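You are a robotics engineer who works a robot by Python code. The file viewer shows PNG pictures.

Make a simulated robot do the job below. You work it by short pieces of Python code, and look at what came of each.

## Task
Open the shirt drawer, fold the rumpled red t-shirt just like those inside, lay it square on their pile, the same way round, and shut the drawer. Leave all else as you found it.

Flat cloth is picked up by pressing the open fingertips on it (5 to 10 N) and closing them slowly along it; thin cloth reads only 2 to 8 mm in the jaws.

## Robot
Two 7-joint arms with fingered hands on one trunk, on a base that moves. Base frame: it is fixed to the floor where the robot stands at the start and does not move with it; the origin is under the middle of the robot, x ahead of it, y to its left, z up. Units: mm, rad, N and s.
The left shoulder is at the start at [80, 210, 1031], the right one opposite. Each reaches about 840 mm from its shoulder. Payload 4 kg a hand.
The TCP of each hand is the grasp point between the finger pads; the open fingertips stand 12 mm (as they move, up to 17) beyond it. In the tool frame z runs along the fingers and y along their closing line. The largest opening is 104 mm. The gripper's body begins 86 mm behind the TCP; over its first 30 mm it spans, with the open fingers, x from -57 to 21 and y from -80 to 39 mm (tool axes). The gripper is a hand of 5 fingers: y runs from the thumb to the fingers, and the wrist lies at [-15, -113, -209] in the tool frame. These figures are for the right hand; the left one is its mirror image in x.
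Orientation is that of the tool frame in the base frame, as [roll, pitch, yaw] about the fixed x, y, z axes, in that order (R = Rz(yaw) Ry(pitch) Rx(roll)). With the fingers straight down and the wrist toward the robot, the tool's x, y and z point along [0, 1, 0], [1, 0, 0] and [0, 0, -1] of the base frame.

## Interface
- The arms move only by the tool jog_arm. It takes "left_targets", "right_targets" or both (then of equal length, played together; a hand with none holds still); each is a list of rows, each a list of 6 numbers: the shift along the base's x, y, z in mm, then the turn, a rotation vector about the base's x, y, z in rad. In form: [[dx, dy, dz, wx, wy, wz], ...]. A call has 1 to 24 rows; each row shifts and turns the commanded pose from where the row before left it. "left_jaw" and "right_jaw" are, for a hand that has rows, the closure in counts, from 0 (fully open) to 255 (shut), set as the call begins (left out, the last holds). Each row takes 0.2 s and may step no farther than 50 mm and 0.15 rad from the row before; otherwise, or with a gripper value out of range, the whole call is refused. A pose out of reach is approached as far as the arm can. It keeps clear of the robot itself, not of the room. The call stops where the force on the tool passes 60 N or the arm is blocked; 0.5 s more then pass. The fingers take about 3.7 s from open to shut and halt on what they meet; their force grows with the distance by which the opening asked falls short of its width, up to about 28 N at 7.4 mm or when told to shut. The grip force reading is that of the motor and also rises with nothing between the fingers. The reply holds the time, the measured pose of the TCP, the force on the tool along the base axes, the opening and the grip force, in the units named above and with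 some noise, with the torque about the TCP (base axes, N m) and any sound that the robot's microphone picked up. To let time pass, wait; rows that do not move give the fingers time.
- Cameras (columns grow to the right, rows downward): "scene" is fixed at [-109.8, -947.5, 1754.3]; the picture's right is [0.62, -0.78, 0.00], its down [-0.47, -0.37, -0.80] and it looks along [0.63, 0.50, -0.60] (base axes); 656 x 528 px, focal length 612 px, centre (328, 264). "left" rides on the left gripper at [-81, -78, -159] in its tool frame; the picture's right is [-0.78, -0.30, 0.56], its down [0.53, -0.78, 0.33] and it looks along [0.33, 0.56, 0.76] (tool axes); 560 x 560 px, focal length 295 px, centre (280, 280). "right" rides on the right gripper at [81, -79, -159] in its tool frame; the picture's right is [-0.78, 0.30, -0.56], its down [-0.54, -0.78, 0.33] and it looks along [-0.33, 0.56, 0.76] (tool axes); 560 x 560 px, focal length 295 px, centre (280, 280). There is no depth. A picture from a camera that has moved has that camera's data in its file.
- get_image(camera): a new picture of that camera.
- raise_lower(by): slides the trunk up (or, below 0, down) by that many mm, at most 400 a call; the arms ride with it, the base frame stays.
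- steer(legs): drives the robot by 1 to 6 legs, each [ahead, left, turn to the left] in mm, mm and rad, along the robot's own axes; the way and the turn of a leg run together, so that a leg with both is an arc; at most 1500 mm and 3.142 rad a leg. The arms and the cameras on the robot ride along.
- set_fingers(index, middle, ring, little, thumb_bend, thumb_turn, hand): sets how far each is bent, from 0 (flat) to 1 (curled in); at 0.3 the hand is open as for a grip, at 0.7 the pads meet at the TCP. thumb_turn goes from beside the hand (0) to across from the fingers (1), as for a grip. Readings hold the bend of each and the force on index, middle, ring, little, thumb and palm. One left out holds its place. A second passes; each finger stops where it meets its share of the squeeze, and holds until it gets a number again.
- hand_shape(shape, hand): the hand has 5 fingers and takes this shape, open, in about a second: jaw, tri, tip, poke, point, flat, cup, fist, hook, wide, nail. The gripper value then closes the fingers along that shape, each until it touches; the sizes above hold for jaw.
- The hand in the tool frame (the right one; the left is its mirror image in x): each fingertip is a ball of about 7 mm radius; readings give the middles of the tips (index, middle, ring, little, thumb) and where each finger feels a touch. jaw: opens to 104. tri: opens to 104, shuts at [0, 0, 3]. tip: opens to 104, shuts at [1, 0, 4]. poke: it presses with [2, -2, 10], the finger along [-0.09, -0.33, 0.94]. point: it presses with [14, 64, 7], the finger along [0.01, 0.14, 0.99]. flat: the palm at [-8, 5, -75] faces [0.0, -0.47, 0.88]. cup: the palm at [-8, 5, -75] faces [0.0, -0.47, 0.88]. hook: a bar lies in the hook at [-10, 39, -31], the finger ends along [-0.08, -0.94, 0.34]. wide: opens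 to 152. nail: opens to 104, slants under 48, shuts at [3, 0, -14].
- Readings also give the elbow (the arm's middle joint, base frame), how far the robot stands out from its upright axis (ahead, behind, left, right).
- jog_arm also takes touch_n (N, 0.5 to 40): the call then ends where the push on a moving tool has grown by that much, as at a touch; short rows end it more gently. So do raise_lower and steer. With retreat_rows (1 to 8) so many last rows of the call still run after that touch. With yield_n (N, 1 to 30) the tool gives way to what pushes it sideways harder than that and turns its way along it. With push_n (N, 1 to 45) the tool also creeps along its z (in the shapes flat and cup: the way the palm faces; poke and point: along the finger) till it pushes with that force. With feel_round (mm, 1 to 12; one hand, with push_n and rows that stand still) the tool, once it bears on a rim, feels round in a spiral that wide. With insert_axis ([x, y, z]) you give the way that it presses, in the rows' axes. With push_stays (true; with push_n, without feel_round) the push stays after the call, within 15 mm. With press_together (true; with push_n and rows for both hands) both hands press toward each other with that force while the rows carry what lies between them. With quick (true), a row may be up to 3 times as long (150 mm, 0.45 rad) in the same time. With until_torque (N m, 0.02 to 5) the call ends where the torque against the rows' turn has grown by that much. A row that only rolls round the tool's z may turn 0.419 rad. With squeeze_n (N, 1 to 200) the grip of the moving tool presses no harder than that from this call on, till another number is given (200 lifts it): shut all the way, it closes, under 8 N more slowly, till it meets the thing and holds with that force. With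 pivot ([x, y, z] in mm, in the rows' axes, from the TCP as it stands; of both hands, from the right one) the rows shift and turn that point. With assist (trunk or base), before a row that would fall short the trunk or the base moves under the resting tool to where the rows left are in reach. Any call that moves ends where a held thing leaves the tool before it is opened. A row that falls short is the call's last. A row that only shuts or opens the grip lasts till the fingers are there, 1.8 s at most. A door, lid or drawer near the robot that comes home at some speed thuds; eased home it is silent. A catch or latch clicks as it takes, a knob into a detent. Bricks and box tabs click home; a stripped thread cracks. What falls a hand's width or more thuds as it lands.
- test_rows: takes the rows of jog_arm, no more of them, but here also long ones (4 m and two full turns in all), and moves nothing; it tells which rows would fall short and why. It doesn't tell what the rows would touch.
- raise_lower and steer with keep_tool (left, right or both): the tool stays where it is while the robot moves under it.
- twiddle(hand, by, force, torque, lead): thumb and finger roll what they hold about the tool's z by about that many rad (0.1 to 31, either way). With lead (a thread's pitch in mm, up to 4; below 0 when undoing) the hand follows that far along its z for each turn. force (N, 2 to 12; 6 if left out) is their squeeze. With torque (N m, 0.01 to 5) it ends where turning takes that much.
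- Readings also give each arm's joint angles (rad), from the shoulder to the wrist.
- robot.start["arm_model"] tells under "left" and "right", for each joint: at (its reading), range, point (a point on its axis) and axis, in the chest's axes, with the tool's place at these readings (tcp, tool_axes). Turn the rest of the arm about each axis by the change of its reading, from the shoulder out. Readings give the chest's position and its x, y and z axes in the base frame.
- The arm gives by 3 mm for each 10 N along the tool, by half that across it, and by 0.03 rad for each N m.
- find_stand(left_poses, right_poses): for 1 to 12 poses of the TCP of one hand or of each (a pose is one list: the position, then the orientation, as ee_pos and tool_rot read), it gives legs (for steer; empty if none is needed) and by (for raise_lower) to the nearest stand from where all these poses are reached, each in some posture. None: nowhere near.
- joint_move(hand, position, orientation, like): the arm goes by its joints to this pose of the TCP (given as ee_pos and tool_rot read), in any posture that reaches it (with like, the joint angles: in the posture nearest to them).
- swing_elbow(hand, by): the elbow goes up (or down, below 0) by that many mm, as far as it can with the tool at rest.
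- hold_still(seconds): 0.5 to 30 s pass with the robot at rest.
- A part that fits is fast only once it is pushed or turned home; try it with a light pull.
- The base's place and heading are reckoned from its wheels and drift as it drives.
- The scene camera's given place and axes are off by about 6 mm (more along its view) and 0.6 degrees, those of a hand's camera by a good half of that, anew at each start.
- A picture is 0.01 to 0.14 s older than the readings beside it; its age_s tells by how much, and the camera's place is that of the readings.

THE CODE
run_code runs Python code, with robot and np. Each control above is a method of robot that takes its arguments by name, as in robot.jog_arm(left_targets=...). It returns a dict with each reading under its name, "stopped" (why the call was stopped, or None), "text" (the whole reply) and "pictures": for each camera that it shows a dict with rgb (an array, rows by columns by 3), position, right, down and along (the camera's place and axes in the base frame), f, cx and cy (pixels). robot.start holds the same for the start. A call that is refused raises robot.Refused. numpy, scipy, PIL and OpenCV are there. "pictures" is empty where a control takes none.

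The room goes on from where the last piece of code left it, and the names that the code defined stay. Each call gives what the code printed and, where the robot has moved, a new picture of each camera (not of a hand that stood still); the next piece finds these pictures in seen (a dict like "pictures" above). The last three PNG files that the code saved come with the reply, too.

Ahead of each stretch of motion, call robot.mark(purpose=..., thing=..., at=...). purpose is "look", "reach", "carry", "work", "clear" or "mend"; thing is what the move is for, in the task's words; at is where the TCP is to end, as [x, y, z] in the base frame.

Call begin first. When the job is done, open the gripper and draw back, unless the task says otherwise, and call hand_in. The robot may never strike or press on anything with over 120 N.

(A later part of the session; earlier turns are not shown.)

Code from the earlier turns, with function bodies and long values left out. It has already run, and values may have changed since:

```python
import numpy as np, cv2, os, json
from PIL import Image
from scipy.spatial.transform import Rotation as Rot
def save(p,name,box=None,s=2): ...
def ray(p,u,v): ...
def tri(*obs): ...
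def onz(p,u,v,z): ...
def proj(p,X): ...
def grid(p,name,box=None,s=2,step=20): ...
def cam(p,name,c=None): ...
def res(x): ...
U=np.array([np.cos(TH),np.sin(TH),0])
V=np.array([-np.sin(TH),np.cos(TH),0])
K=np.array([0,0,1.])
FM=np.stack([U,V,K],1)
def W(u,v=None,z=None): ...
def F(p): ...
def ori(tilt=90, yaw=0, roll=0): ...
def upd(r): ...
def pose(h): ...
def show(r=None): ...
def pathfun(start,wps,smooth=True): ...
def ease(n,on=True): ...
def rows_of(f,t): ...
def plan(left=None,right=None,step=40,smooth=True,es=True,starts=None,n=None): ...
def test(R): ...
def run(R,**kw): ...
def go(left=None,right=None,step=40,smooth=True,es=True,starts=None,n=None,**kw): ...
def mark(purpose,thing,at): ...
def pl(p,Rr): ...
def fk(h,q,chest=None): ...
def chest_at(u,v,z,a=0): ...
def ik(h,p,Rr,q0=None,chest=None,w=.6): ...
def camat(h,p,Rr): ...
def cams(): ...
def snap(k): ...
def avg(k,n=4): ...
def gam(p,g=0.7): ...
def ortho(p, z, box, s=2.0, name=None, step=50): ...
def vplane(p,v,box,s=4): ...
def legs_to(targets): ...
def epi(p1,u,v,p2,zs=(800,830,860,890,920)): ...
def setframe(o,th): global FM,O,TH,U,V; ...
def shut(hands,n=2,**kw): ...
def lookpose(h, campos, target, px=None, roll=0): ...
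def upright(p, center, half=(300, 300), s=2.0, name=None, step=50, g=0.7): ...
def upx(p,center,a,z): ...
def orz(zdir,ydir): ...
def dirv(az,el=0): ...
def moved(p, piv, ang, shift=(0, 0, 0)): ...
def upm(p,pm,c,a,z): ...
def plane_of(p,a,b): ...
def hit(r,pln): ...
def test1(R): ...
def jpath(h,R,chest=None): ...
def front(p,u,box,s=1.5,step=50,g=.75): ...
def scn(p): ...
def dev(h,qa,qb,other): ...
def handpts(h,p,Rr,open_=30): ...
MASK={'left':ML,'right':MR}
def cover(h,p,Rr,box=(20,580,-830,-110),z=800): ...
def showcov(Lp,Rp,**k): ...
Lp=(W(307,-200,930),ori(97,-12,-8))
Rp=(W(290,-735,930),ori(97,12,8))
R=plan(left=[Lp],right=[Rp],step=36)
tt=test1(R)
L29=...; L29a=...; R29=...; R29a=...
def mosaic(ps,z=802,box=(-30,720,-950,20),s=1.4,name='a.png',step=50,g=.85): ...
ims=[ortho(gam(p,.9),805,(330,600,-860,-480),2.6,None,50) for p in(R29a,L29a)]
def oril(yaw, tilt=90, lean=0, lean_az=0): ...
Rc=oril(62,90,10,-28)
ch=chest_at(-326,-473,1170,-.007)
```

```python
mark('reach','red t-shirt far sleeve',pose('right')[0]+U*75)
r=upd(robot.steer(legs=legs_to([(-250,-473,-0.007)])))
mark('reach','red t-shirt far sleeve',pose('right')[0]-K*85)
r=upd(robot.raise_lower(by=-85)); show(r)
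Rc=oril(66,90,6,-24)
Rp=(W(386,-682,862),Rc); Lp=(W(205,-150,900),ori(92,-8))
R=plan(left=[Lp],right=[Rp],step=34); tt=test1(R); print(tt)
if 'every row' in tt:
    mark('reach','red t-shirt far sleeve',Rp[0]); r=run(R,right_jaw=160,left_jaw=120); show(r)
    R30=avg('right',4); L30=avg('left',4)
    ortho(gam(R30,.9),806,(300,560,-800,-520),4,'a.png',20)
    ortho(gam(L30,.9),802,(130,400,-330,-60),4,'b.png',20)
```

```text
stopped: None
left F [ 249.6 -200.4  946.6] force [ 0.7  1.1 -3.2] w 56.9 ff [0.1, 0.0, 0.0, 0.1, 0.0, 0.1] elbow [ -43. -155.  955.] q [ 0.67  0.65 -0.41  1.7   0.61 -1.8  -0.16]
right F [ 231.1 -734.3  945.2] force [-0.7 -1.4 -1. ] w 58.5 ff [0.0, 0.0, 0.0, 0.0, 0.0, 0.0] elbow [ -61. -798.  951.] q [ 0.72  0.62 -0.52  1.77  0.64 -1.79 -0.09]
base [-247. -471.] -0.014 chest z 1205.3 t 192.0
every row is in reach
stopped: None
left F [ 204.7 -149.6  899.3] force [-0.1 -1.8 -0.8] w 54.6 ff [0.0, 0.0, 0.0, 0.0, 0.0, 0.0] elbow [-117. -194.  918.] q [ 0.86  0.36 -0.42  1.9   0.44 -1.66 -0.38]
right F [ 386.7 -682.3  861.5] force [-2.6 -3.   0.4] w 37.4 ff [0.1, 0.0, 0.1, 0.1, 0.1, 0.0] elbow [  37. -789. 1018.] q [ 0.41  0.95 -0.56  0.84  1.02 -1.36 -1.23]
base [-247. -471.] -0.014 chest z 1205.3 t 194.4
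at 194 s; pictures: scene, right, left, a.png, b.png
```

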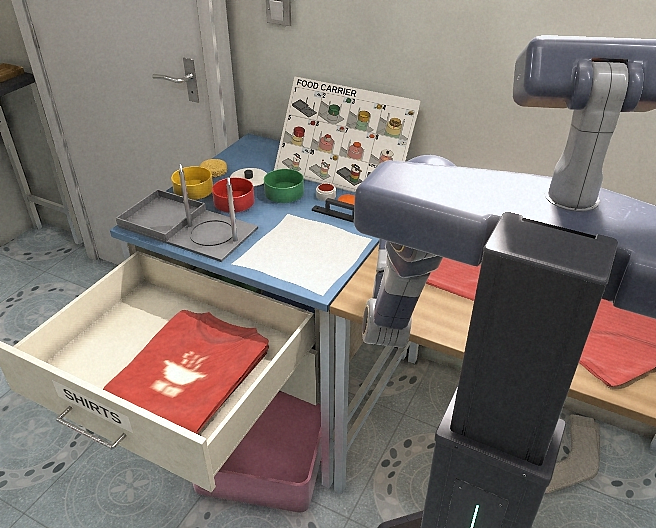

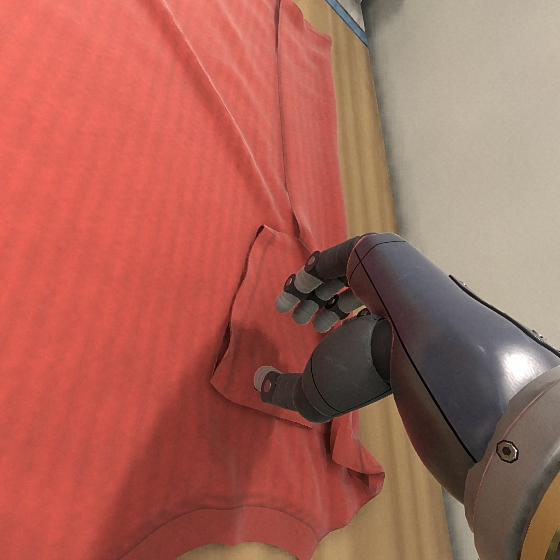

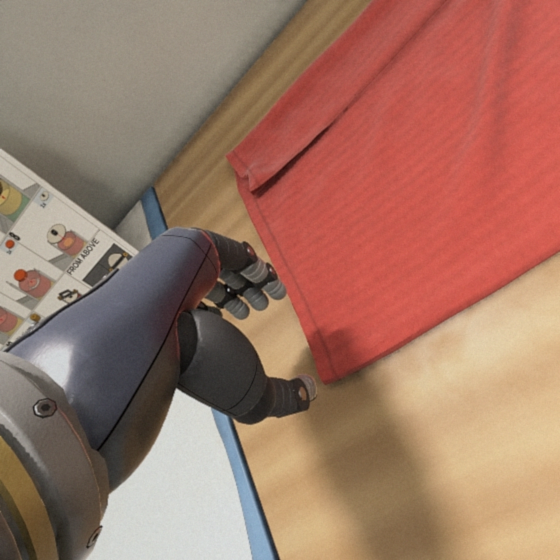

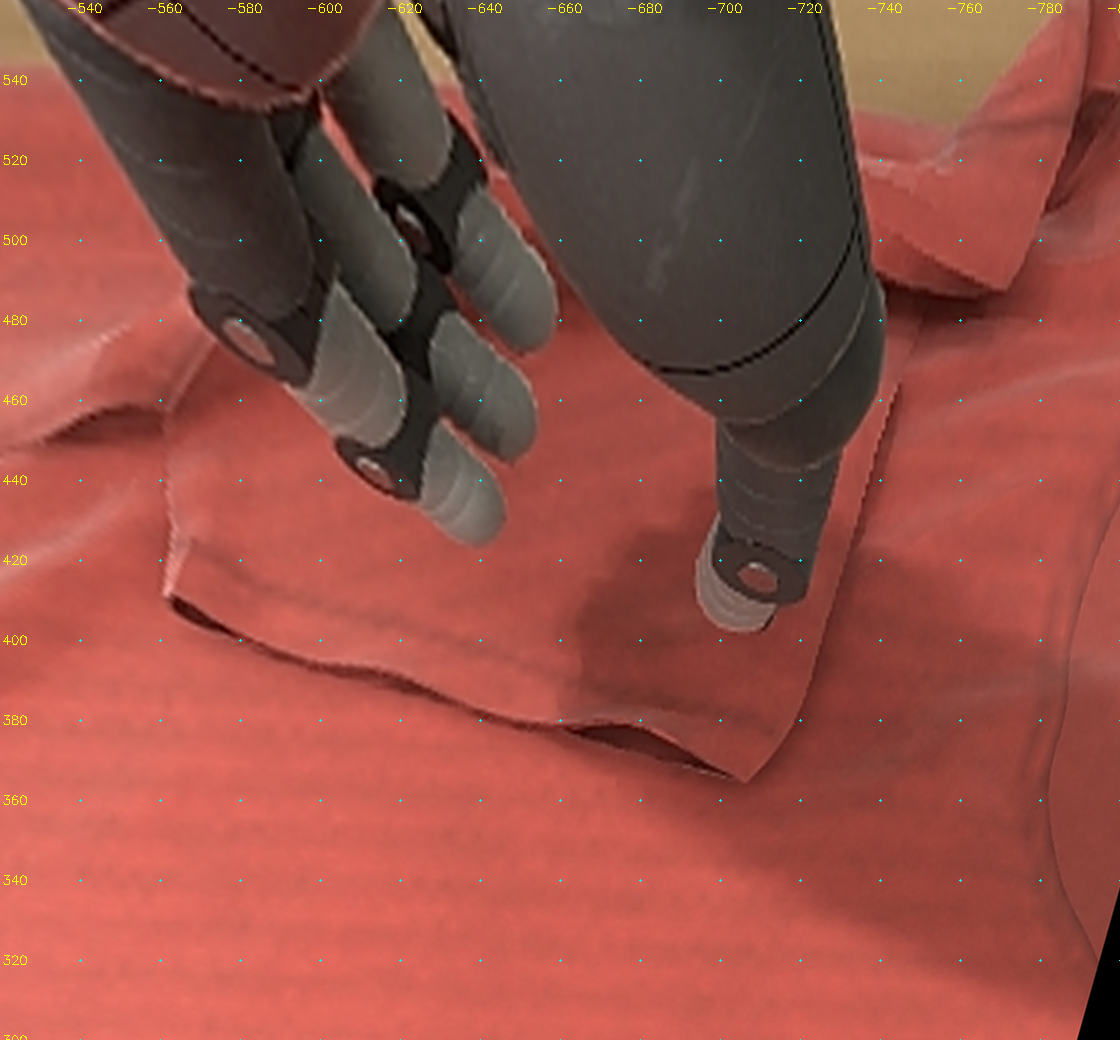

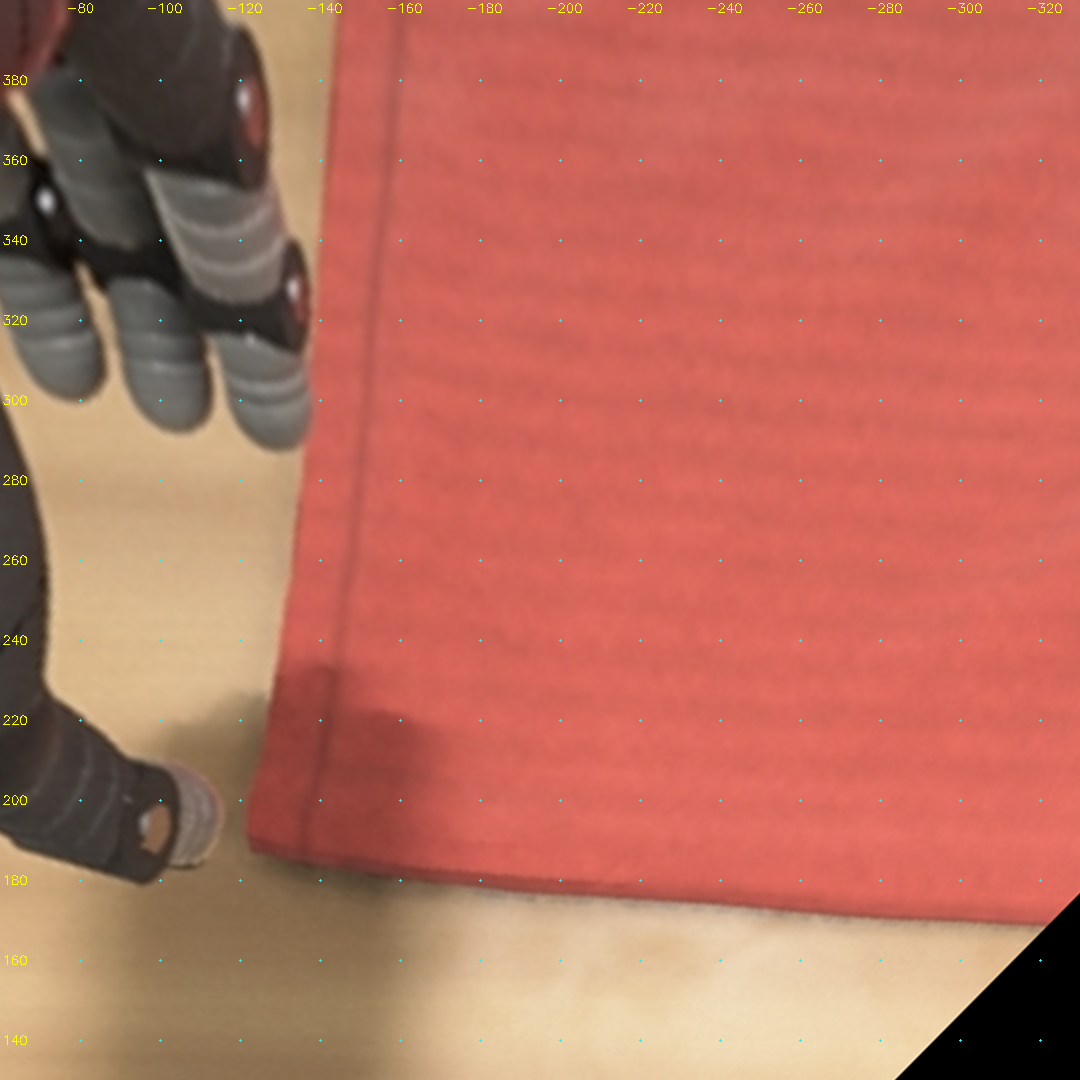

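```python
G=W(386,-682,822)
mark('reach','red t-shirt far sleeve',W(386,-682,812))
r=go(right=[(G,Rc)],step=20); f0=np.array(r['right_contact_force']); show(r)
r=upd(robot.jog_arm(right_targets=[[0,0,-2.5,0,0,0]]*7,touch_n=5)); show(r)
r=upd(robot.hold_still(seconds=0.5)); print(F(r['right_ee_pos']),np.array(r['right_contact_force'])-f0,r['right_fingertips'],r['right_finger forces'])
```

```text
stopped: None
left F [ 204.7 -149.8  899.4] force [-0.3 -0.1 -0.9] w 54.6 ff [0.1, 0.1, 0.0, 0.0, 0.1, 0.0] elbow [-117. -194.  918.] q [ 0.86  0.36 -0.42  1.9   0.44 -1.66 -0.38]
right F [ 385.9 -682.4  821.5] force [-0.9 -3.   0.2] w 37.4 ff [0.0, 0.0, 0.1, 0.0, 0.0, 0.0] elbow [  31. -783. 1008.] q [ 0.39  0.91 -0.56  0.77  1.01 -1.27 -1.29]
base [-247. -471.] -0.014 chest z 1205.3 t 195.3
stopped: stopped in row 5 (right hand): the force on the tool changed by as much as was asked; the commanded pose now lies on the row's line, as far along as the tool got
left F [ 204.5 -149.8  899.3] force [ 1.1 -0.3 -1.3] w 54.6 ff [0.0, 0.0, 0.0, 0.0, 0.0, 0.0] elbow [-117. -193.  918.] q [ 0.85  0.36 -0.42  1.89  0.44 -1.66 -0.38]
right F [ 386.4 -682.4  815.6] force [-0.7  0.9  2.2] w 38.2 ff [0.1, 0.0, 0.0, 0.0, 0.1, 0.1] elbow [  31. -781. 1008.] q [ 0.39  0.91 -0.56  0.74  1.01 -1.26 -1.31]
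base [-247. -471.] -0.014 chest z 1205.3 t 196.9
[ 386.42730092 -682.46630256  815.3       ] [-0.5  3.9  2.3] [[5.7, 26.1, 4.1], [-10.8, 25.9, 4.2], [-26.8, 27.3, 0.5], [-43.5, 30.0, -11.3], [0.0, -26.6, 2.8]] [0.1, 0.2, 0.1, 0.0, 0.1, 0.0]
at 197 s; pictures: scene, right
```

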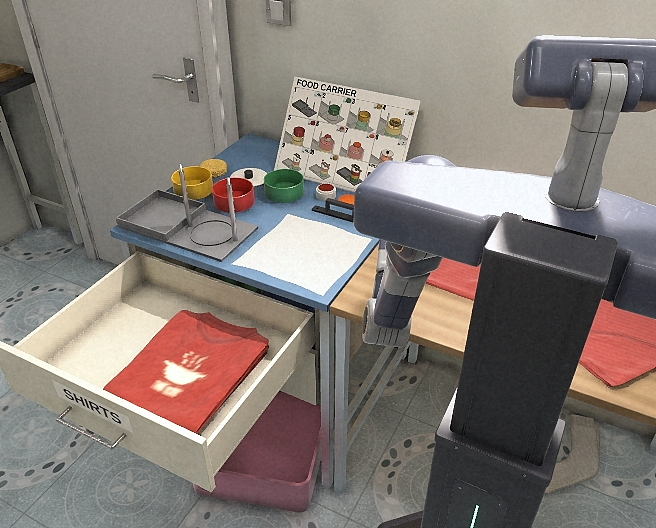

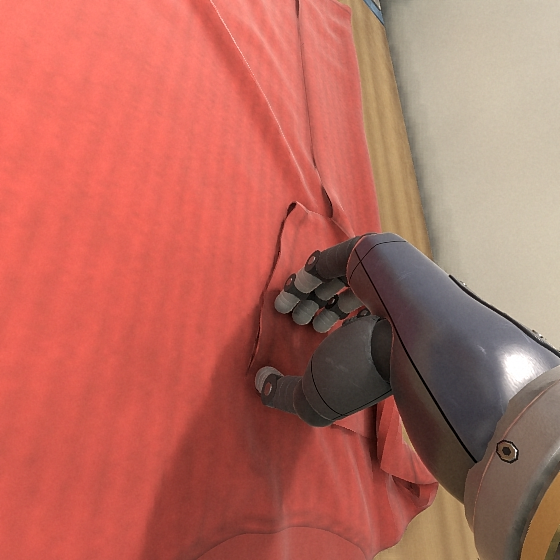

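```python
mark('work','red t-shirt far sleeve (pinch)',pose('right')[0])
r=shut(['right']); show(r); print(r['right_fingertips'])
R31=snap('right')
p,Rr=pose('right'); mark('work','red t-shirt far sleeve (straighten)',p+K*22-U*8)
r=go(right=[(p+K*22-U*8,Rr)],step=10); show(r)
R32=avg('right',3)
save(gam(R31,.9),'a.png',box=(160,170,420,500),s=3); save(gam(R32,.9),'b.png',box=(160,170,420,500),s=3)
```

```text
stopped: None
left F [ 204.6 -149.9  899.4] force [ 0.8  0.6 -2.1] w 54.6 ff [0.0, 0.1, 0.0, 0.1, 0.0, 0.0] elbow [-117. -193.  918.] q [ 0.85  0.36 -0.42  1.89  0.44 -1.66 -0.38]
right F [ 386.7 -682.4  816.6] force [0.8 0.8 3.2] w 0.0 ff [0.0, 0.0, 0.1, 0.1, 0.0, 0.1] elbow [  31. -781. 1007.] q [ 0.39  0.91 -0.56  0.75  1.01 -1.26 -1.31]
base [-247. -471.] -0.014 chest z 1205.3 t 200.0
[[6.1, 4.9, 4.8], [-7.0, 4.9, 4.3], [-26.8, 0.5, 1.2], [-42.3, 2.3, -11.7], [0.3, -10.1, 4.6]]
stopped: None
left F [ 204.8 -149.8  899.4] force [ 1.8  0.3 -1.5] w 54.6 ff [0.0, 0.0, 0.0, 0.0, 0.0, 0.1] elbow [-117. -193.  918.] q [ 0.86  0.36 -0.42  1.9   0.44 -1.66 -0.38]
right F [ 378.3 -682.2  836.6] force [-0.6  1.6 -1.8] w 0.0 ff [0.0, 0.0, 0.0, 0.1, 0.0, 0.0] elbow [  25. -786. 1004.] q [ 0.42  0.89 -0.56  0.86  0.99 -1.32 -1.25]
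base [-247. -471.] -0.014 chest z 1205.3 t 201.1
at 201 s; pictures: scene, right, a.png, b.png
```

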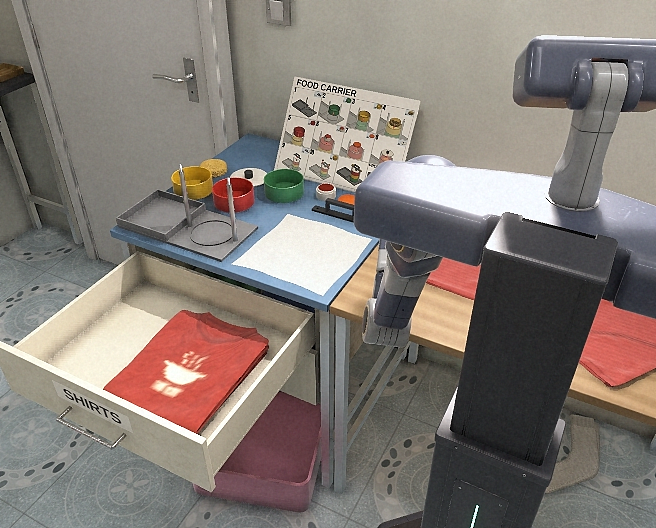

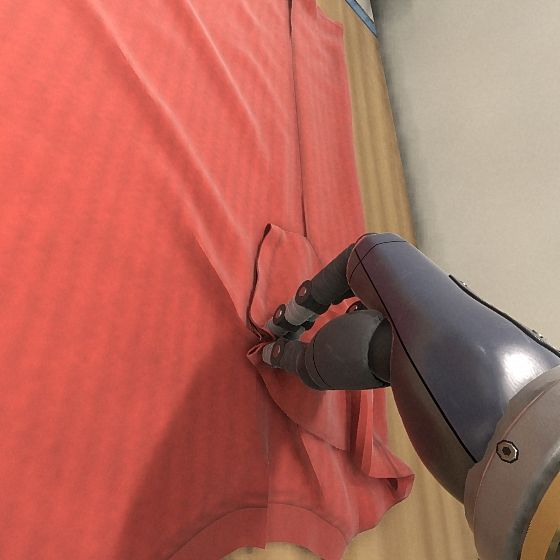

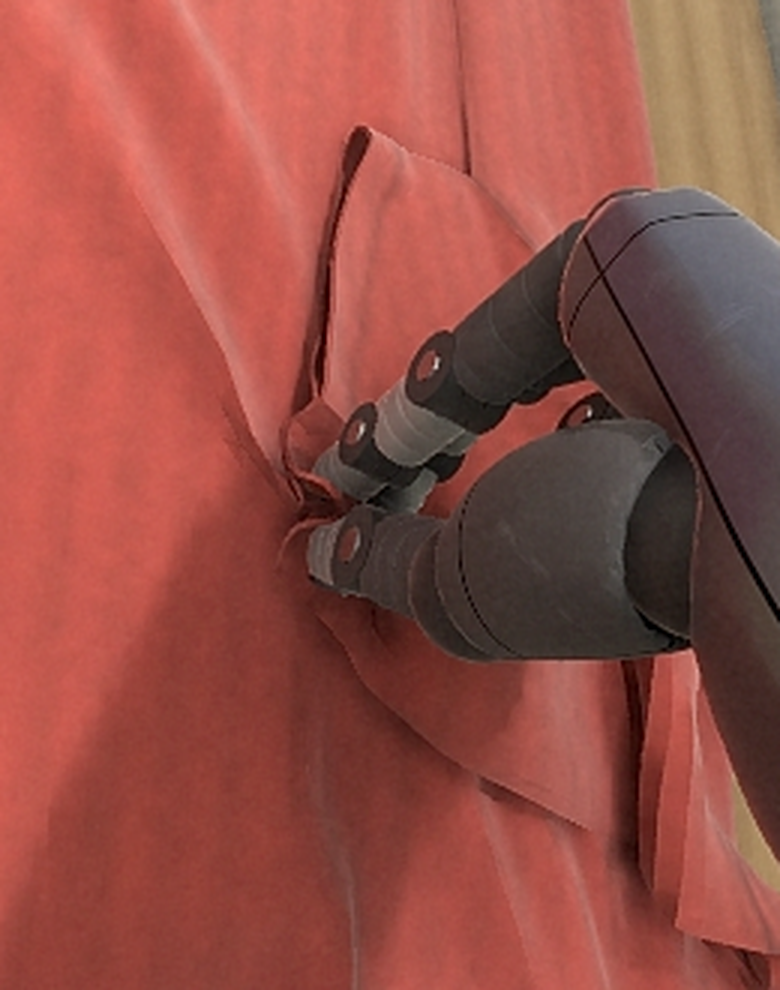

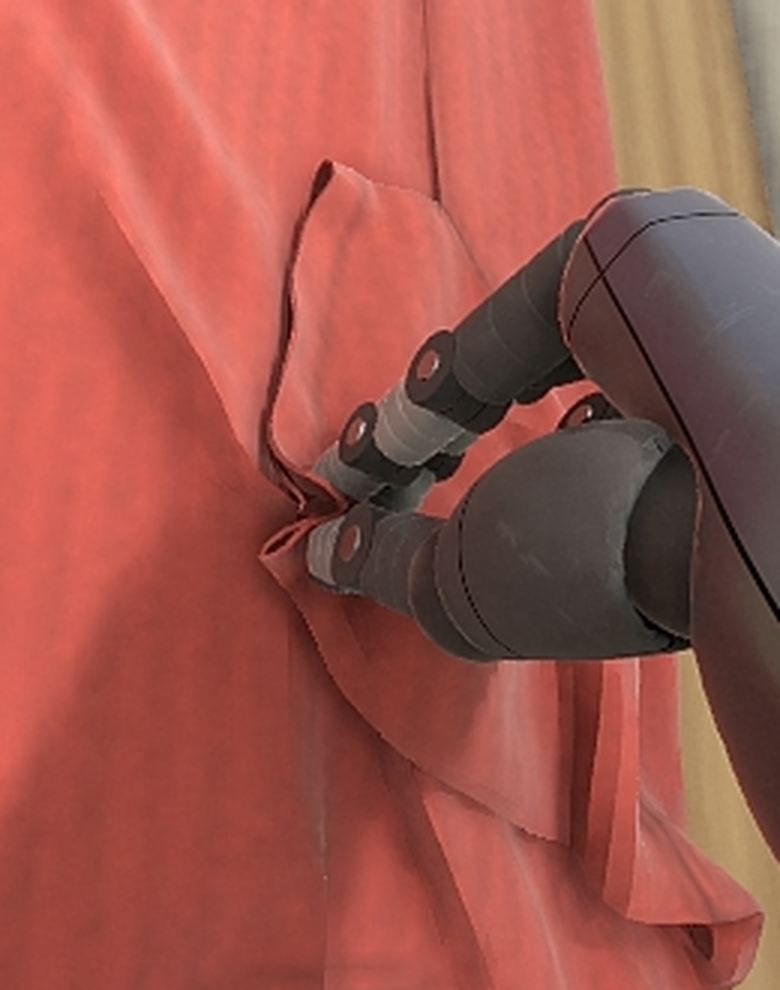

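```python
L32=avg('left',4); S32=scn(avg('scene',4))
print(proj(L32,pose('right')[0]),proj(S32,pose('right')[0]))
ims=[ortho(gam(p,.9),803,(230,580,-850,-480),2.3,None,50) for p in(R30,R31,R32)]
Image.fromarray(np.hstack(ims[1:])).save('a.png'); Image.fromarray(ims[0]).save('b.png')
save(gam(S32,.9),'c.png',box=(575,280,656,400),s=8)
```

```text
[ 783.91549972 -317.61733007] [653.03517237 284.76093773]
at 201 s; pictures: a.png, b.png, c.png
```

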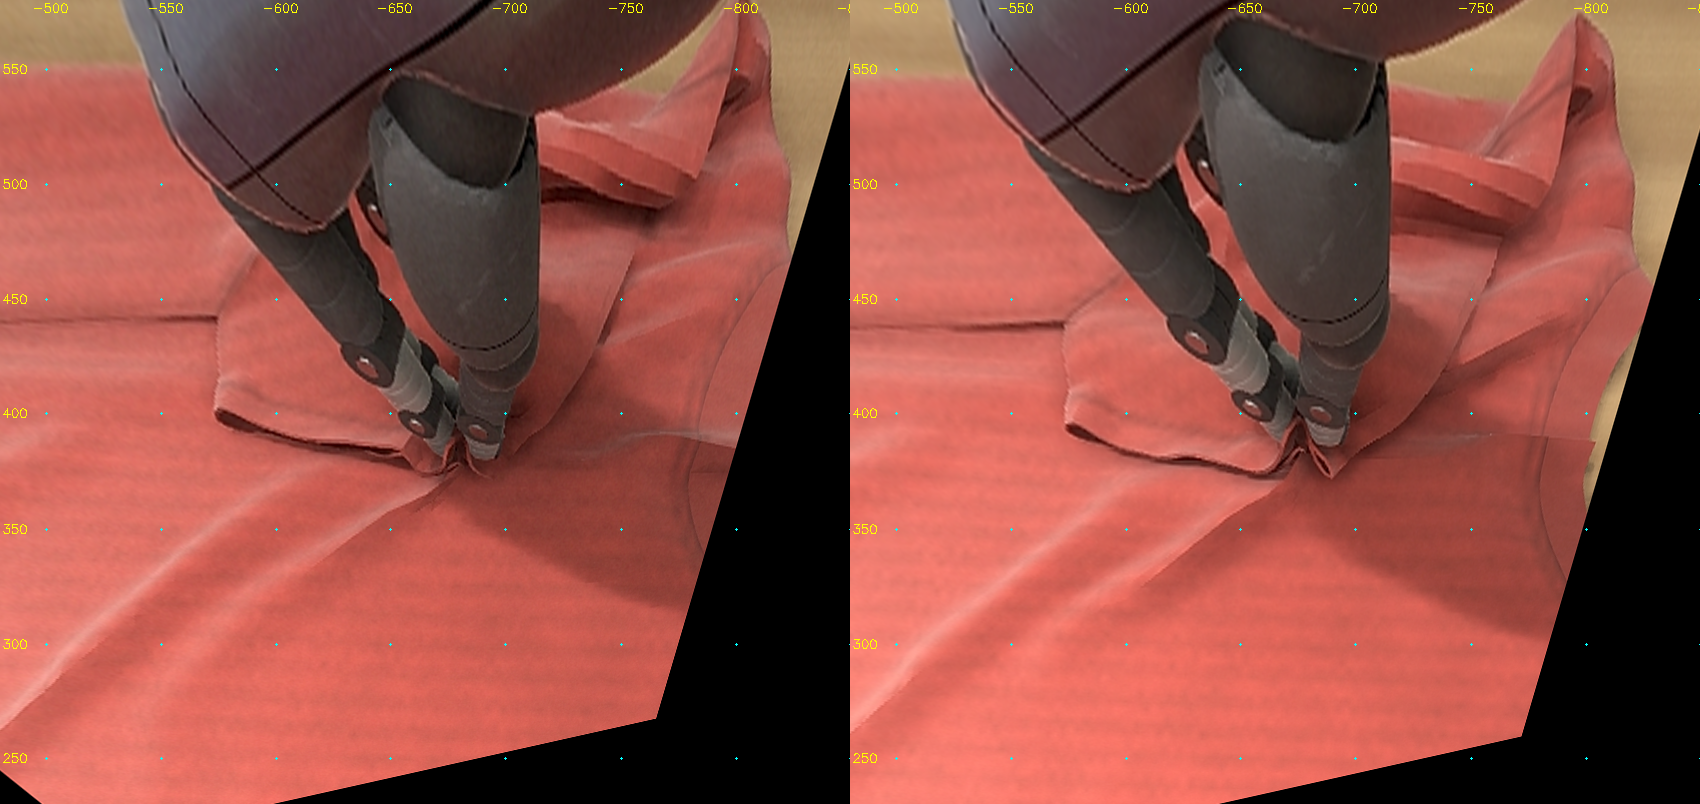

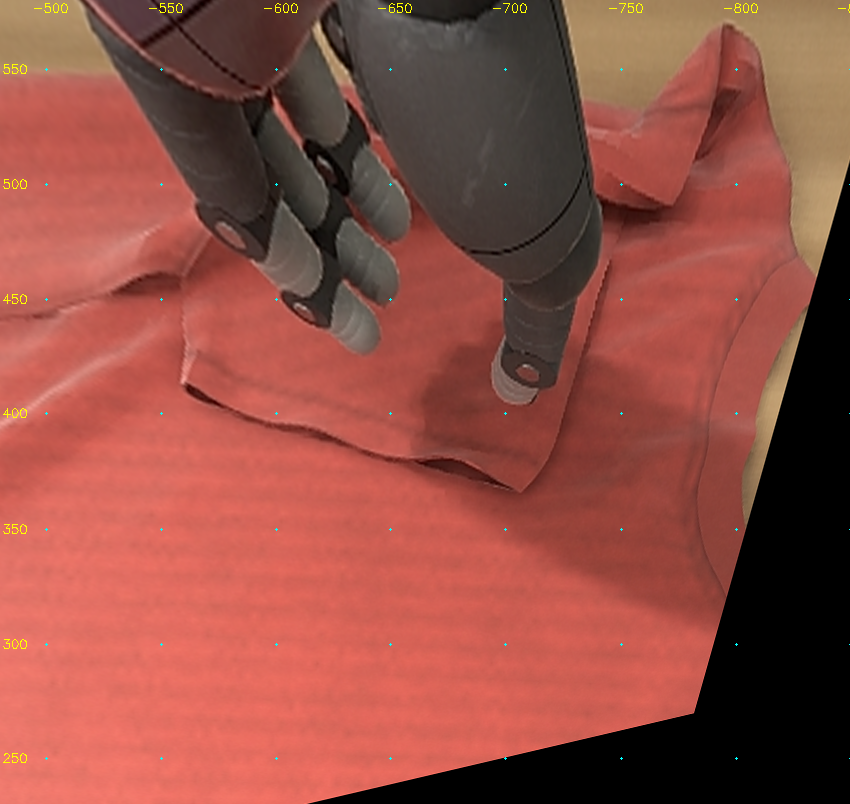

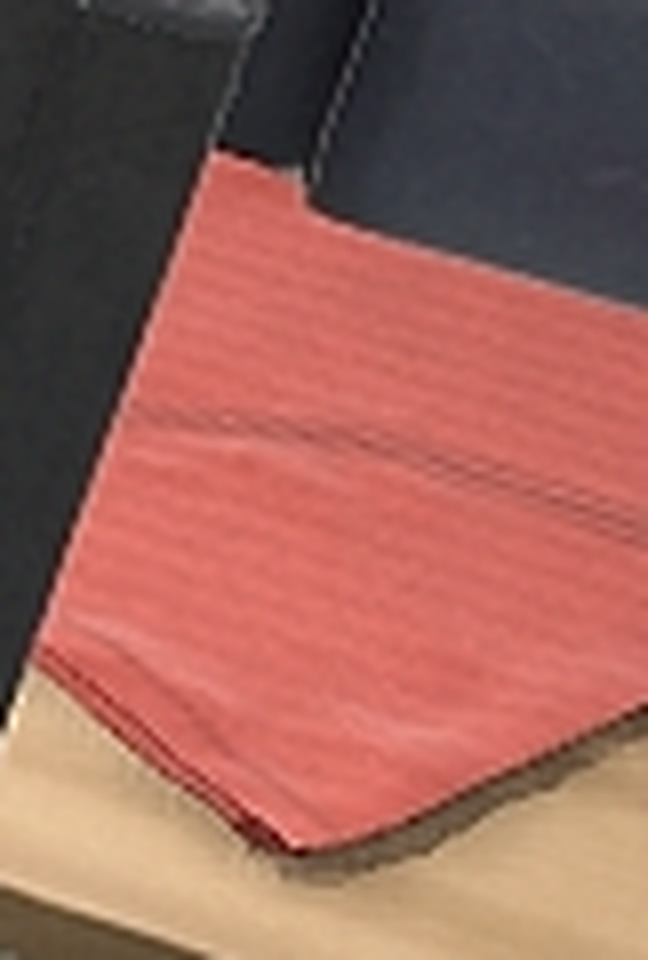

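```python
p,Rr=pose('right'); tg=p+K*14-U*10+V*12
mark('work','red t-shirt far sleeve (straighten)',tg)
r=go(right=[(tg,Rr)],step=11); show(r)
R33=avg('right',3)
ims=[ortho(gam(p,.9),803,(230,580,-850,-480),2.3,None,50) for p in(R32,R33)]
Image.fromarray(np.hstack(ims)).save('a.png')
```

```text
stopped: None
left F [ 204.7 -149.8  899.3] force [ 0.9  1.2 -1.4] w 54.6 ff [0.0, 0.0, 0.1, 0.0, 0.1, 0.1] elbow [-117. -194.  918.] q [ 0.86  0.36 -0.42  1.9   0.44 -1.66 -0.38]
right F [ 368.3 -670.5  850.5] force [-0.7  1.6 -1. ] w 0.0 ff [0.0, 0.1, 0.0, 0.0, 0.0, 0.0] elbow [  19. -786.  998.] q [ 0.43  0.86 -0.57  0.96  0.97 -1.36 -1.18]
base [-247. -471.] -0.014 chest z 1205.3 t 201.9
at 202 s; pictures: scene, right, a.png
```

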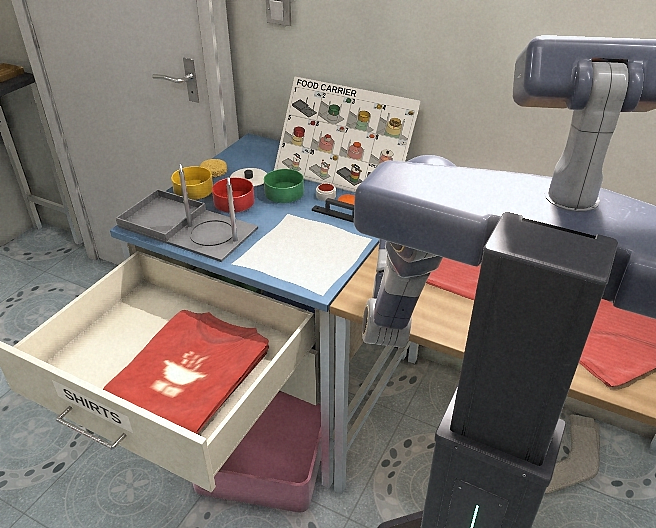

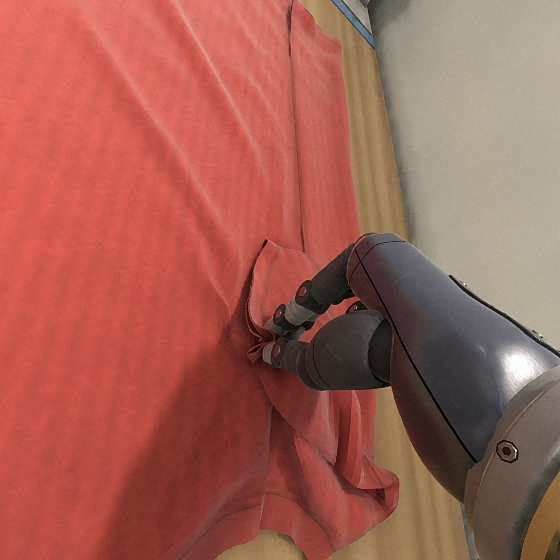

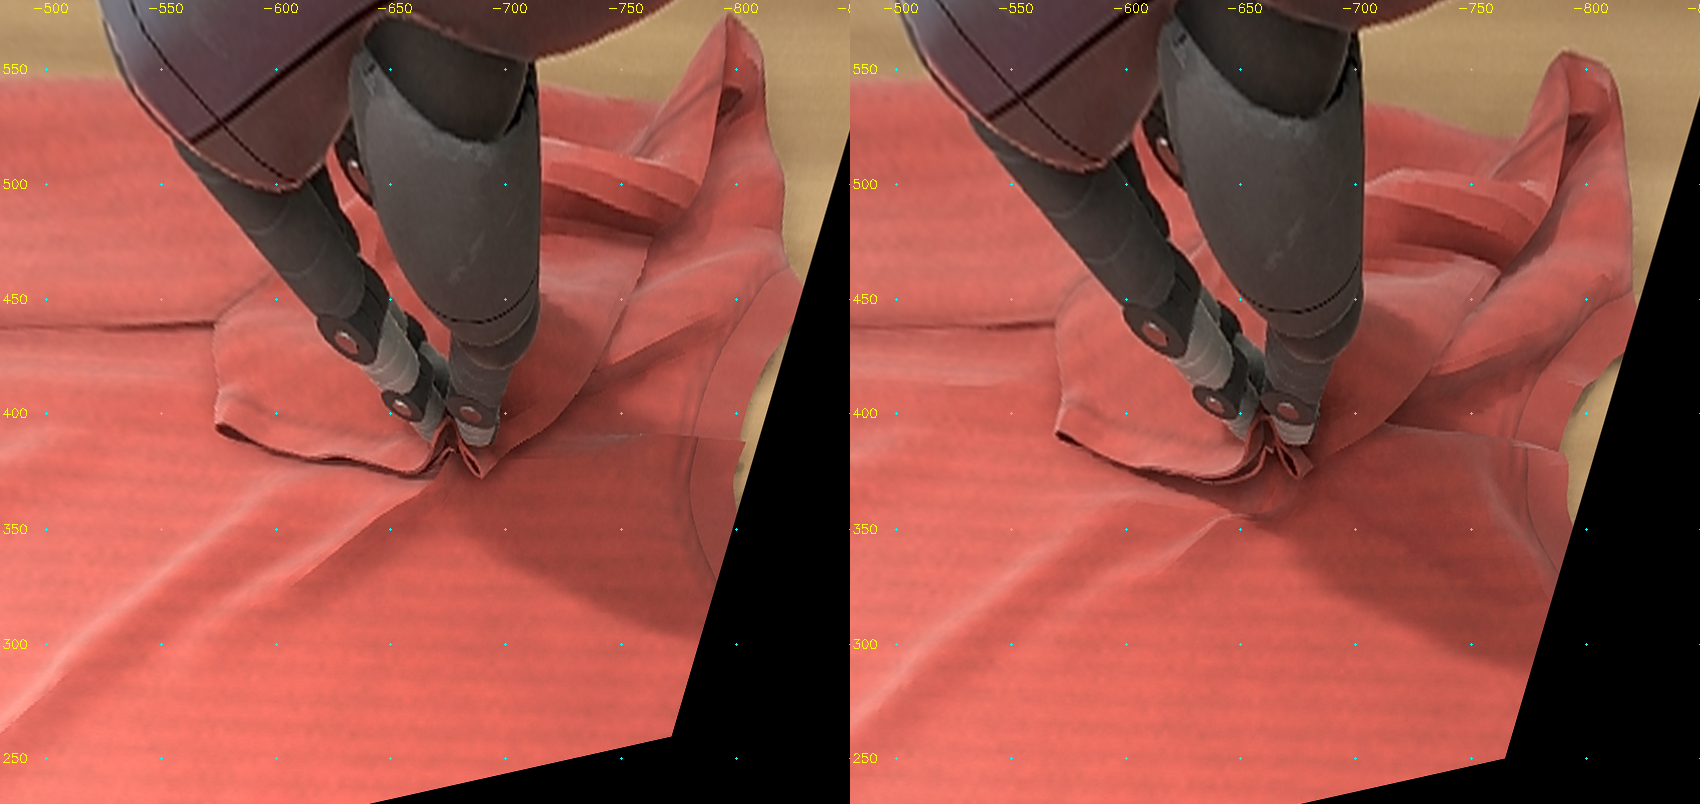

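```python
tg=W(387,-684,829)
mark('mend','red t-shirt (body caught with the sleeve)',tg)
r=go(right=[(tg,Rr)],step=11); show(r)
r=upd(robot.jog_arm(right_targets=[[0]*6]*2,right_jaw=218)); show(r)
R34=avg('right',3)
save(gam(R34,.9),'a.png',box=(200,260,360,440),s=6)
ortho(gam(R34,.9),803,(230,580,-850,-480),2.3,'b.png',50);
```

```text
stopped: None
left F [ 204.8 -149.8  899.3] force [ 0.5 -0.1 -2. ] w 54.6 ff [0.1, 0.1, 0.0, 0.1, 0.0, 0.1] elbow [-117. -194.  918.] q [ 0.86  0.36 -0.42  1.9   0.44 -1.66 -0.38]
right F [ 386.8 -683.7  829.2] force [-1.5  1.1 -0.3] w 0.0 ff [0.0, 0.0, 0.0, 0.0, 0.1, 0.0] elbow [  32. -784. 1009.] q [ 0.39  0.92 -0.55  0.78  1.   -1.29 -1.29]
base [-247. -471.] -0.014 chest z 1205.3 t 203.1
stopped: None
left F [ 204.7 -149.9  899.3] force [ 0.8 -0.  -1.6] w 54.6 ff [0.0, 0.0, 0.0, 0.0, 0.0, 0.0] elbow [-117. -194.  918.] q [ 0.86  0.36 -0.42  1.9   0.44 -1.66 -0.38]
right F [ 386.8 -684.   829.2] force [-1.4  0.9 -0.5] w 13.7 ff [0.1, 0.0, 0.0, 0.0, 0.0, 0.1] elbow [  31. -783. 1009.] q [ 0.4   0.92 -0.55  0.78  1.   -1.29 -1.28]
base [-247. -471.] -0.014 chest z 1205.3 t 204.6
at 205 s; pictures: scene, right, a.png, b.png
```

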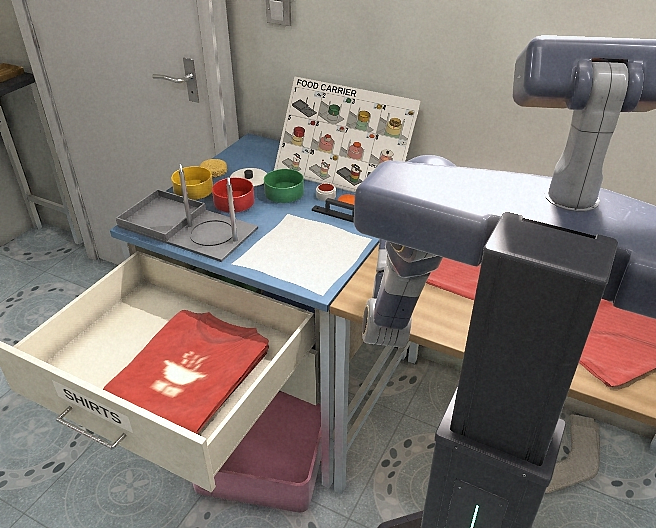

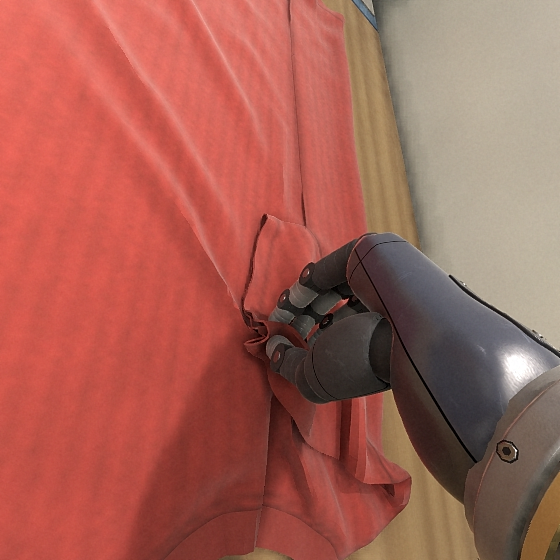

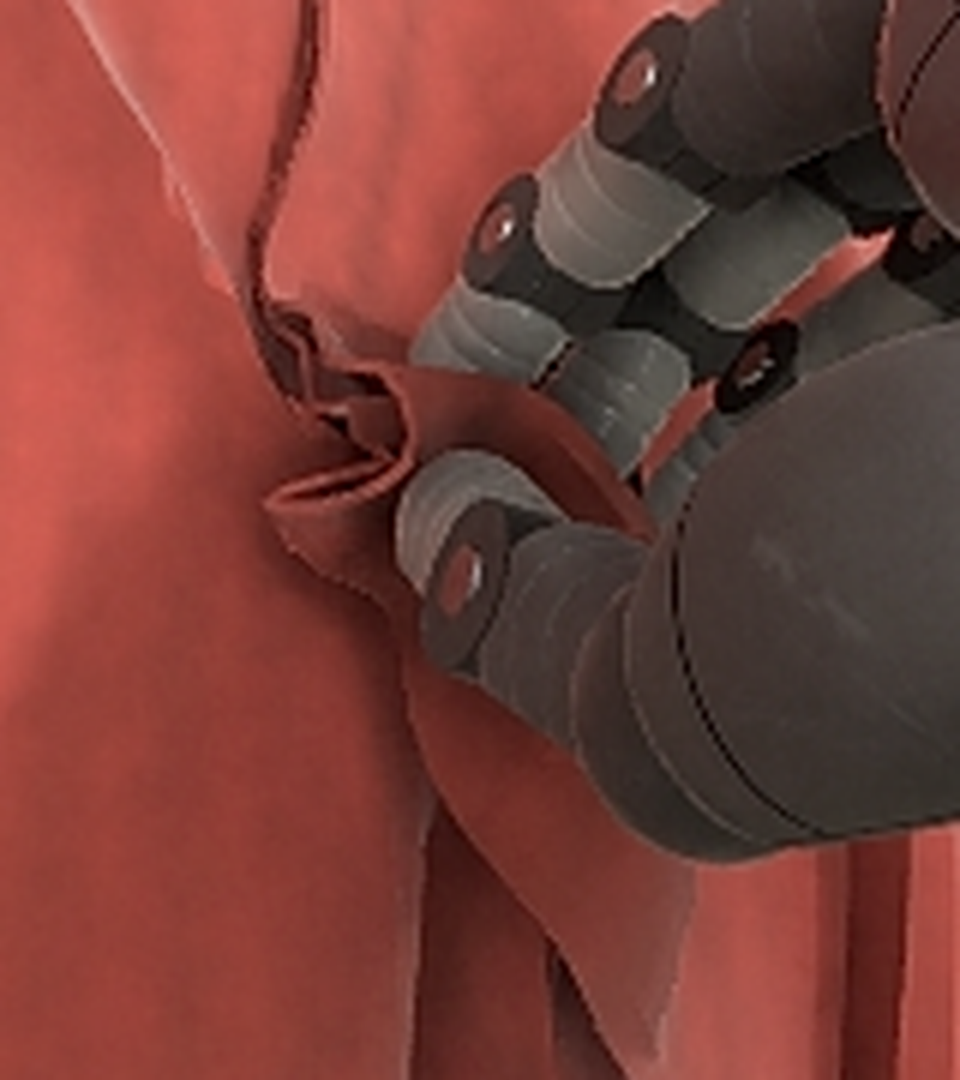

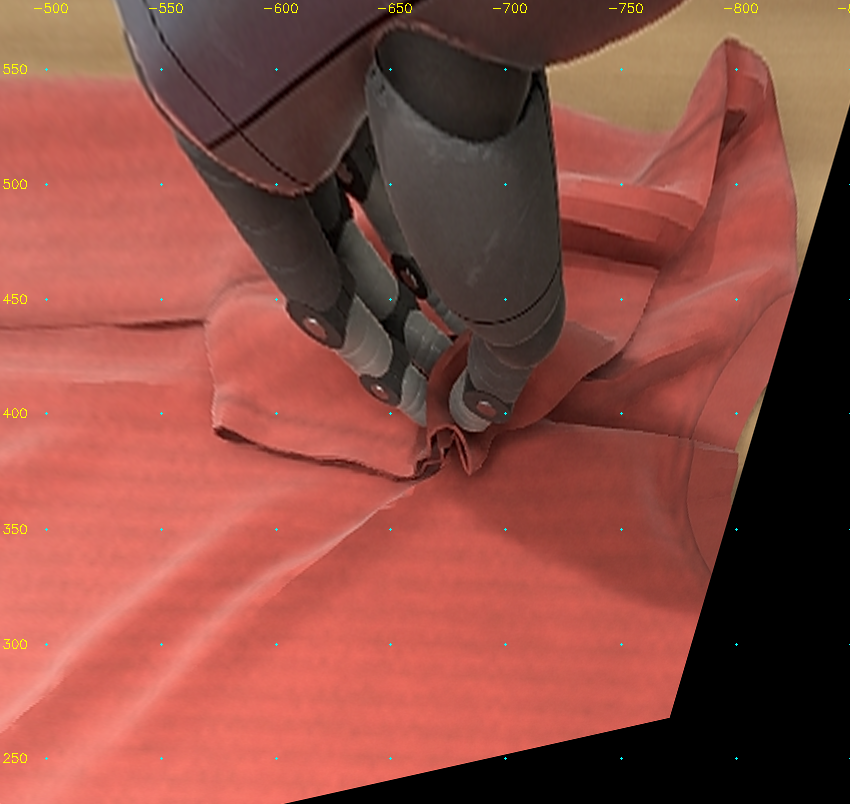

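```python
p,Rr=pose('right'); tg=p+Rr.apply([3,0,0])+K*1.5
mark('mend','red t-shirt far sleeve (pinch the cuff only)',tg)
r=go(right=[(tg,Rr)],step=10)
r=shut(['right']); show(r); print(r['right_fingertips'])
R35=snap('right')
p,Rr=pose('right'); tg=p+K*18-U*14+V*10
mark('work','red t-shirt far sleeve (straighten)',tg)
r=go(right=[(tg,Rr)],step=11); show(r)
R36=avg('right',3)
Image.fromarray(np.hstack([ortho(gam(p,.9),803,(230,580,-850,-480),2.3,None,50) for p in(R35,R36)])).save('a.png')
```

```text
stopped: None
left F [ 204.8 -149.8  899.3] force [ 0.6  0.8 -1.4] w 54.6 ff [0.0, 0.0, 0.1, 0.0, 0.0, 0.0] elbow [-117. -194.  918.] q [ 0.86  0.36 -0.42  1.9   0.44 -1.66 -0.38]
right F [ 384.3 -682.5  830.5] force [-1.3  0.3 -1. ] w 5.5 ff [0.0, 0.0, 0.0, 0.1, 0.0, 0.0] elbow [  29. -784. 1007.] q [ 0.4   0.91 -0.55  0.8   1.   -1.3  -1.27]
base [-247. -471.] -0.014 chest z 1205.3 t 206.4
[[0.4, 12.6, 2.8], [-11.0, 7.7, 2.9], [-28.5, 6.7, 1.0], [-43.1, 7.6, -12.8], [-0.2, -2.9, 0.8]]
stopped: None
left F [ 204.7 -149.9  899.3] force [ 0.7  0.3 -0.7] w 54.6 ff [0.1, 0.1, 0.0, 0.0, 0.0, 0.1] elbow [-117. -194.  918.] q [ 0.86  0.36 -0.42  1.9   0.44 -1.66 -0.38]
right F [ 369.6 -672.8  847.7] force [-1.1  0.3 -2. ] w 0.8 ff [0.0, 0.0, 0.0, 0.0, 0.1, 0.0] elbow [  20. -785.  998.] q [ 0.43  0.87 -0.56  0.94  0.97 -1.35 -1.19]
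base [-247. -471.] -0.014 chest z 1205.3 t 207.8
at 208 s; pictures: scene, right, a.png
```

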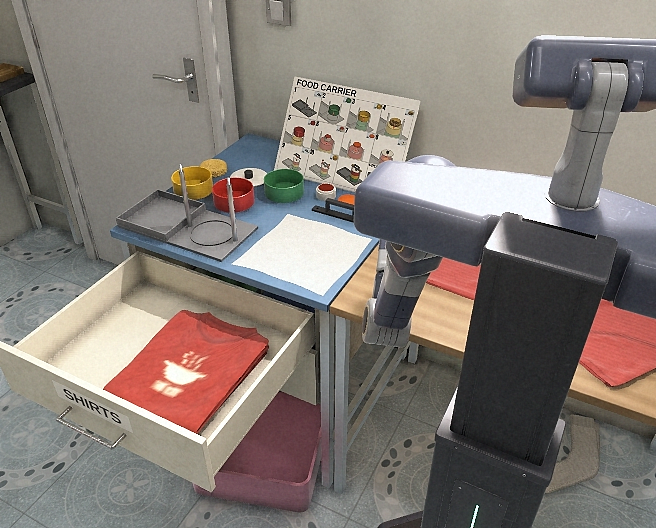

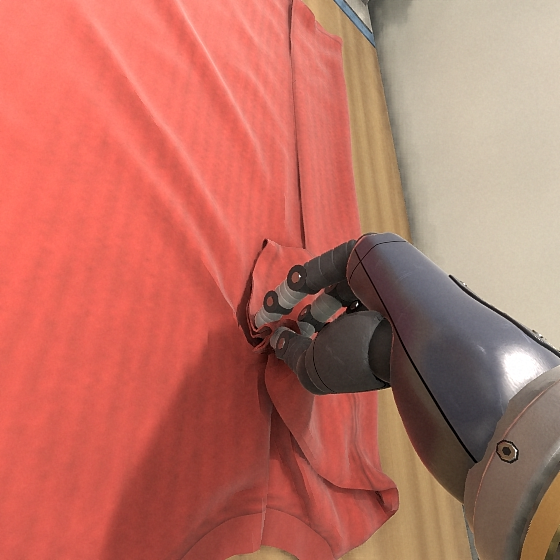

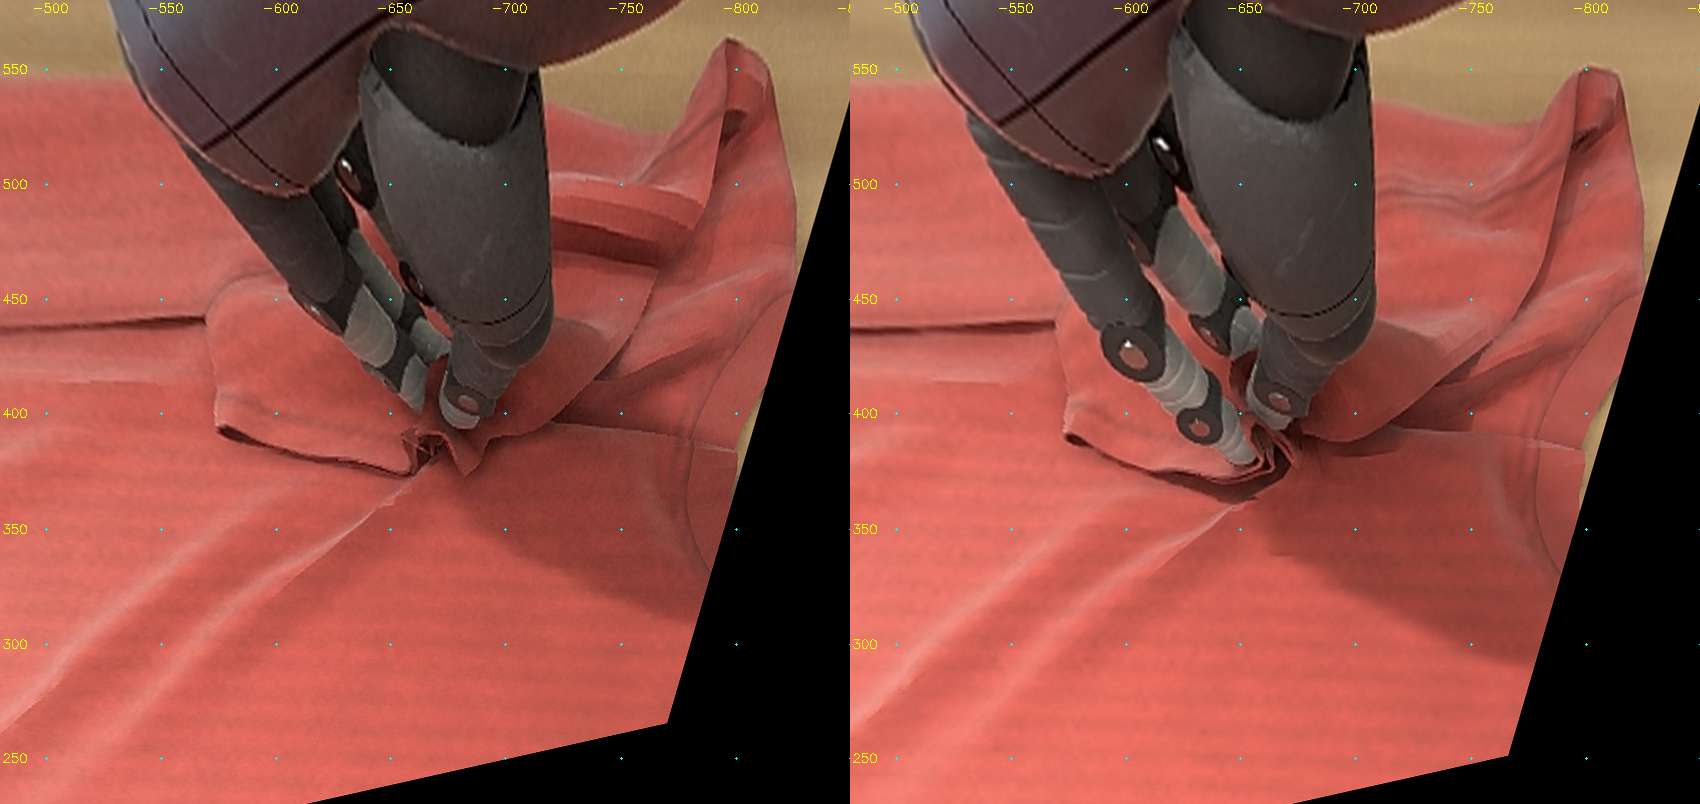

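```python
p,Rr=pose('right'); tg=W(335,-642,828)
mark('work','red t-shirt far sleeve (straighten)',tg)
r=go(right=[(W(352,-657,842),Rr),(tg,Rr)],step=11); show(r)
R37=avg('right',3)
ortho(gam(R37,.9),803,(200,600,-880,-430),2.3,'a.png',50);
```

```text
stopped: None
left F [ 204.7 -149.8  899.3] force [ 0.9  0.3 -1.2] w 54.6 ff [0.0, 0.0, 0.0, 0.0, 0.0, 0.0] elbow [-117. -193.  918.] q [ 0.85  0.36 -0.42  1.89  0.44 -1.66 -0.38]
right F [ 336.1 -641.8  828.9] force [-0.1  1.4  1.1] w 0.8 ff [0.0, 0.0, 0.1, 0.0, 0.1, 0.0] elbow [ -11. -775.  970.] q [ 0.44  0.72 -0.59  1.13  0.9  -1.34 -1.11]
base [-247. -471.] -0.014 chest z 1205.3 t 209.7
at 210 s; pictures: scene, right, a.png
```

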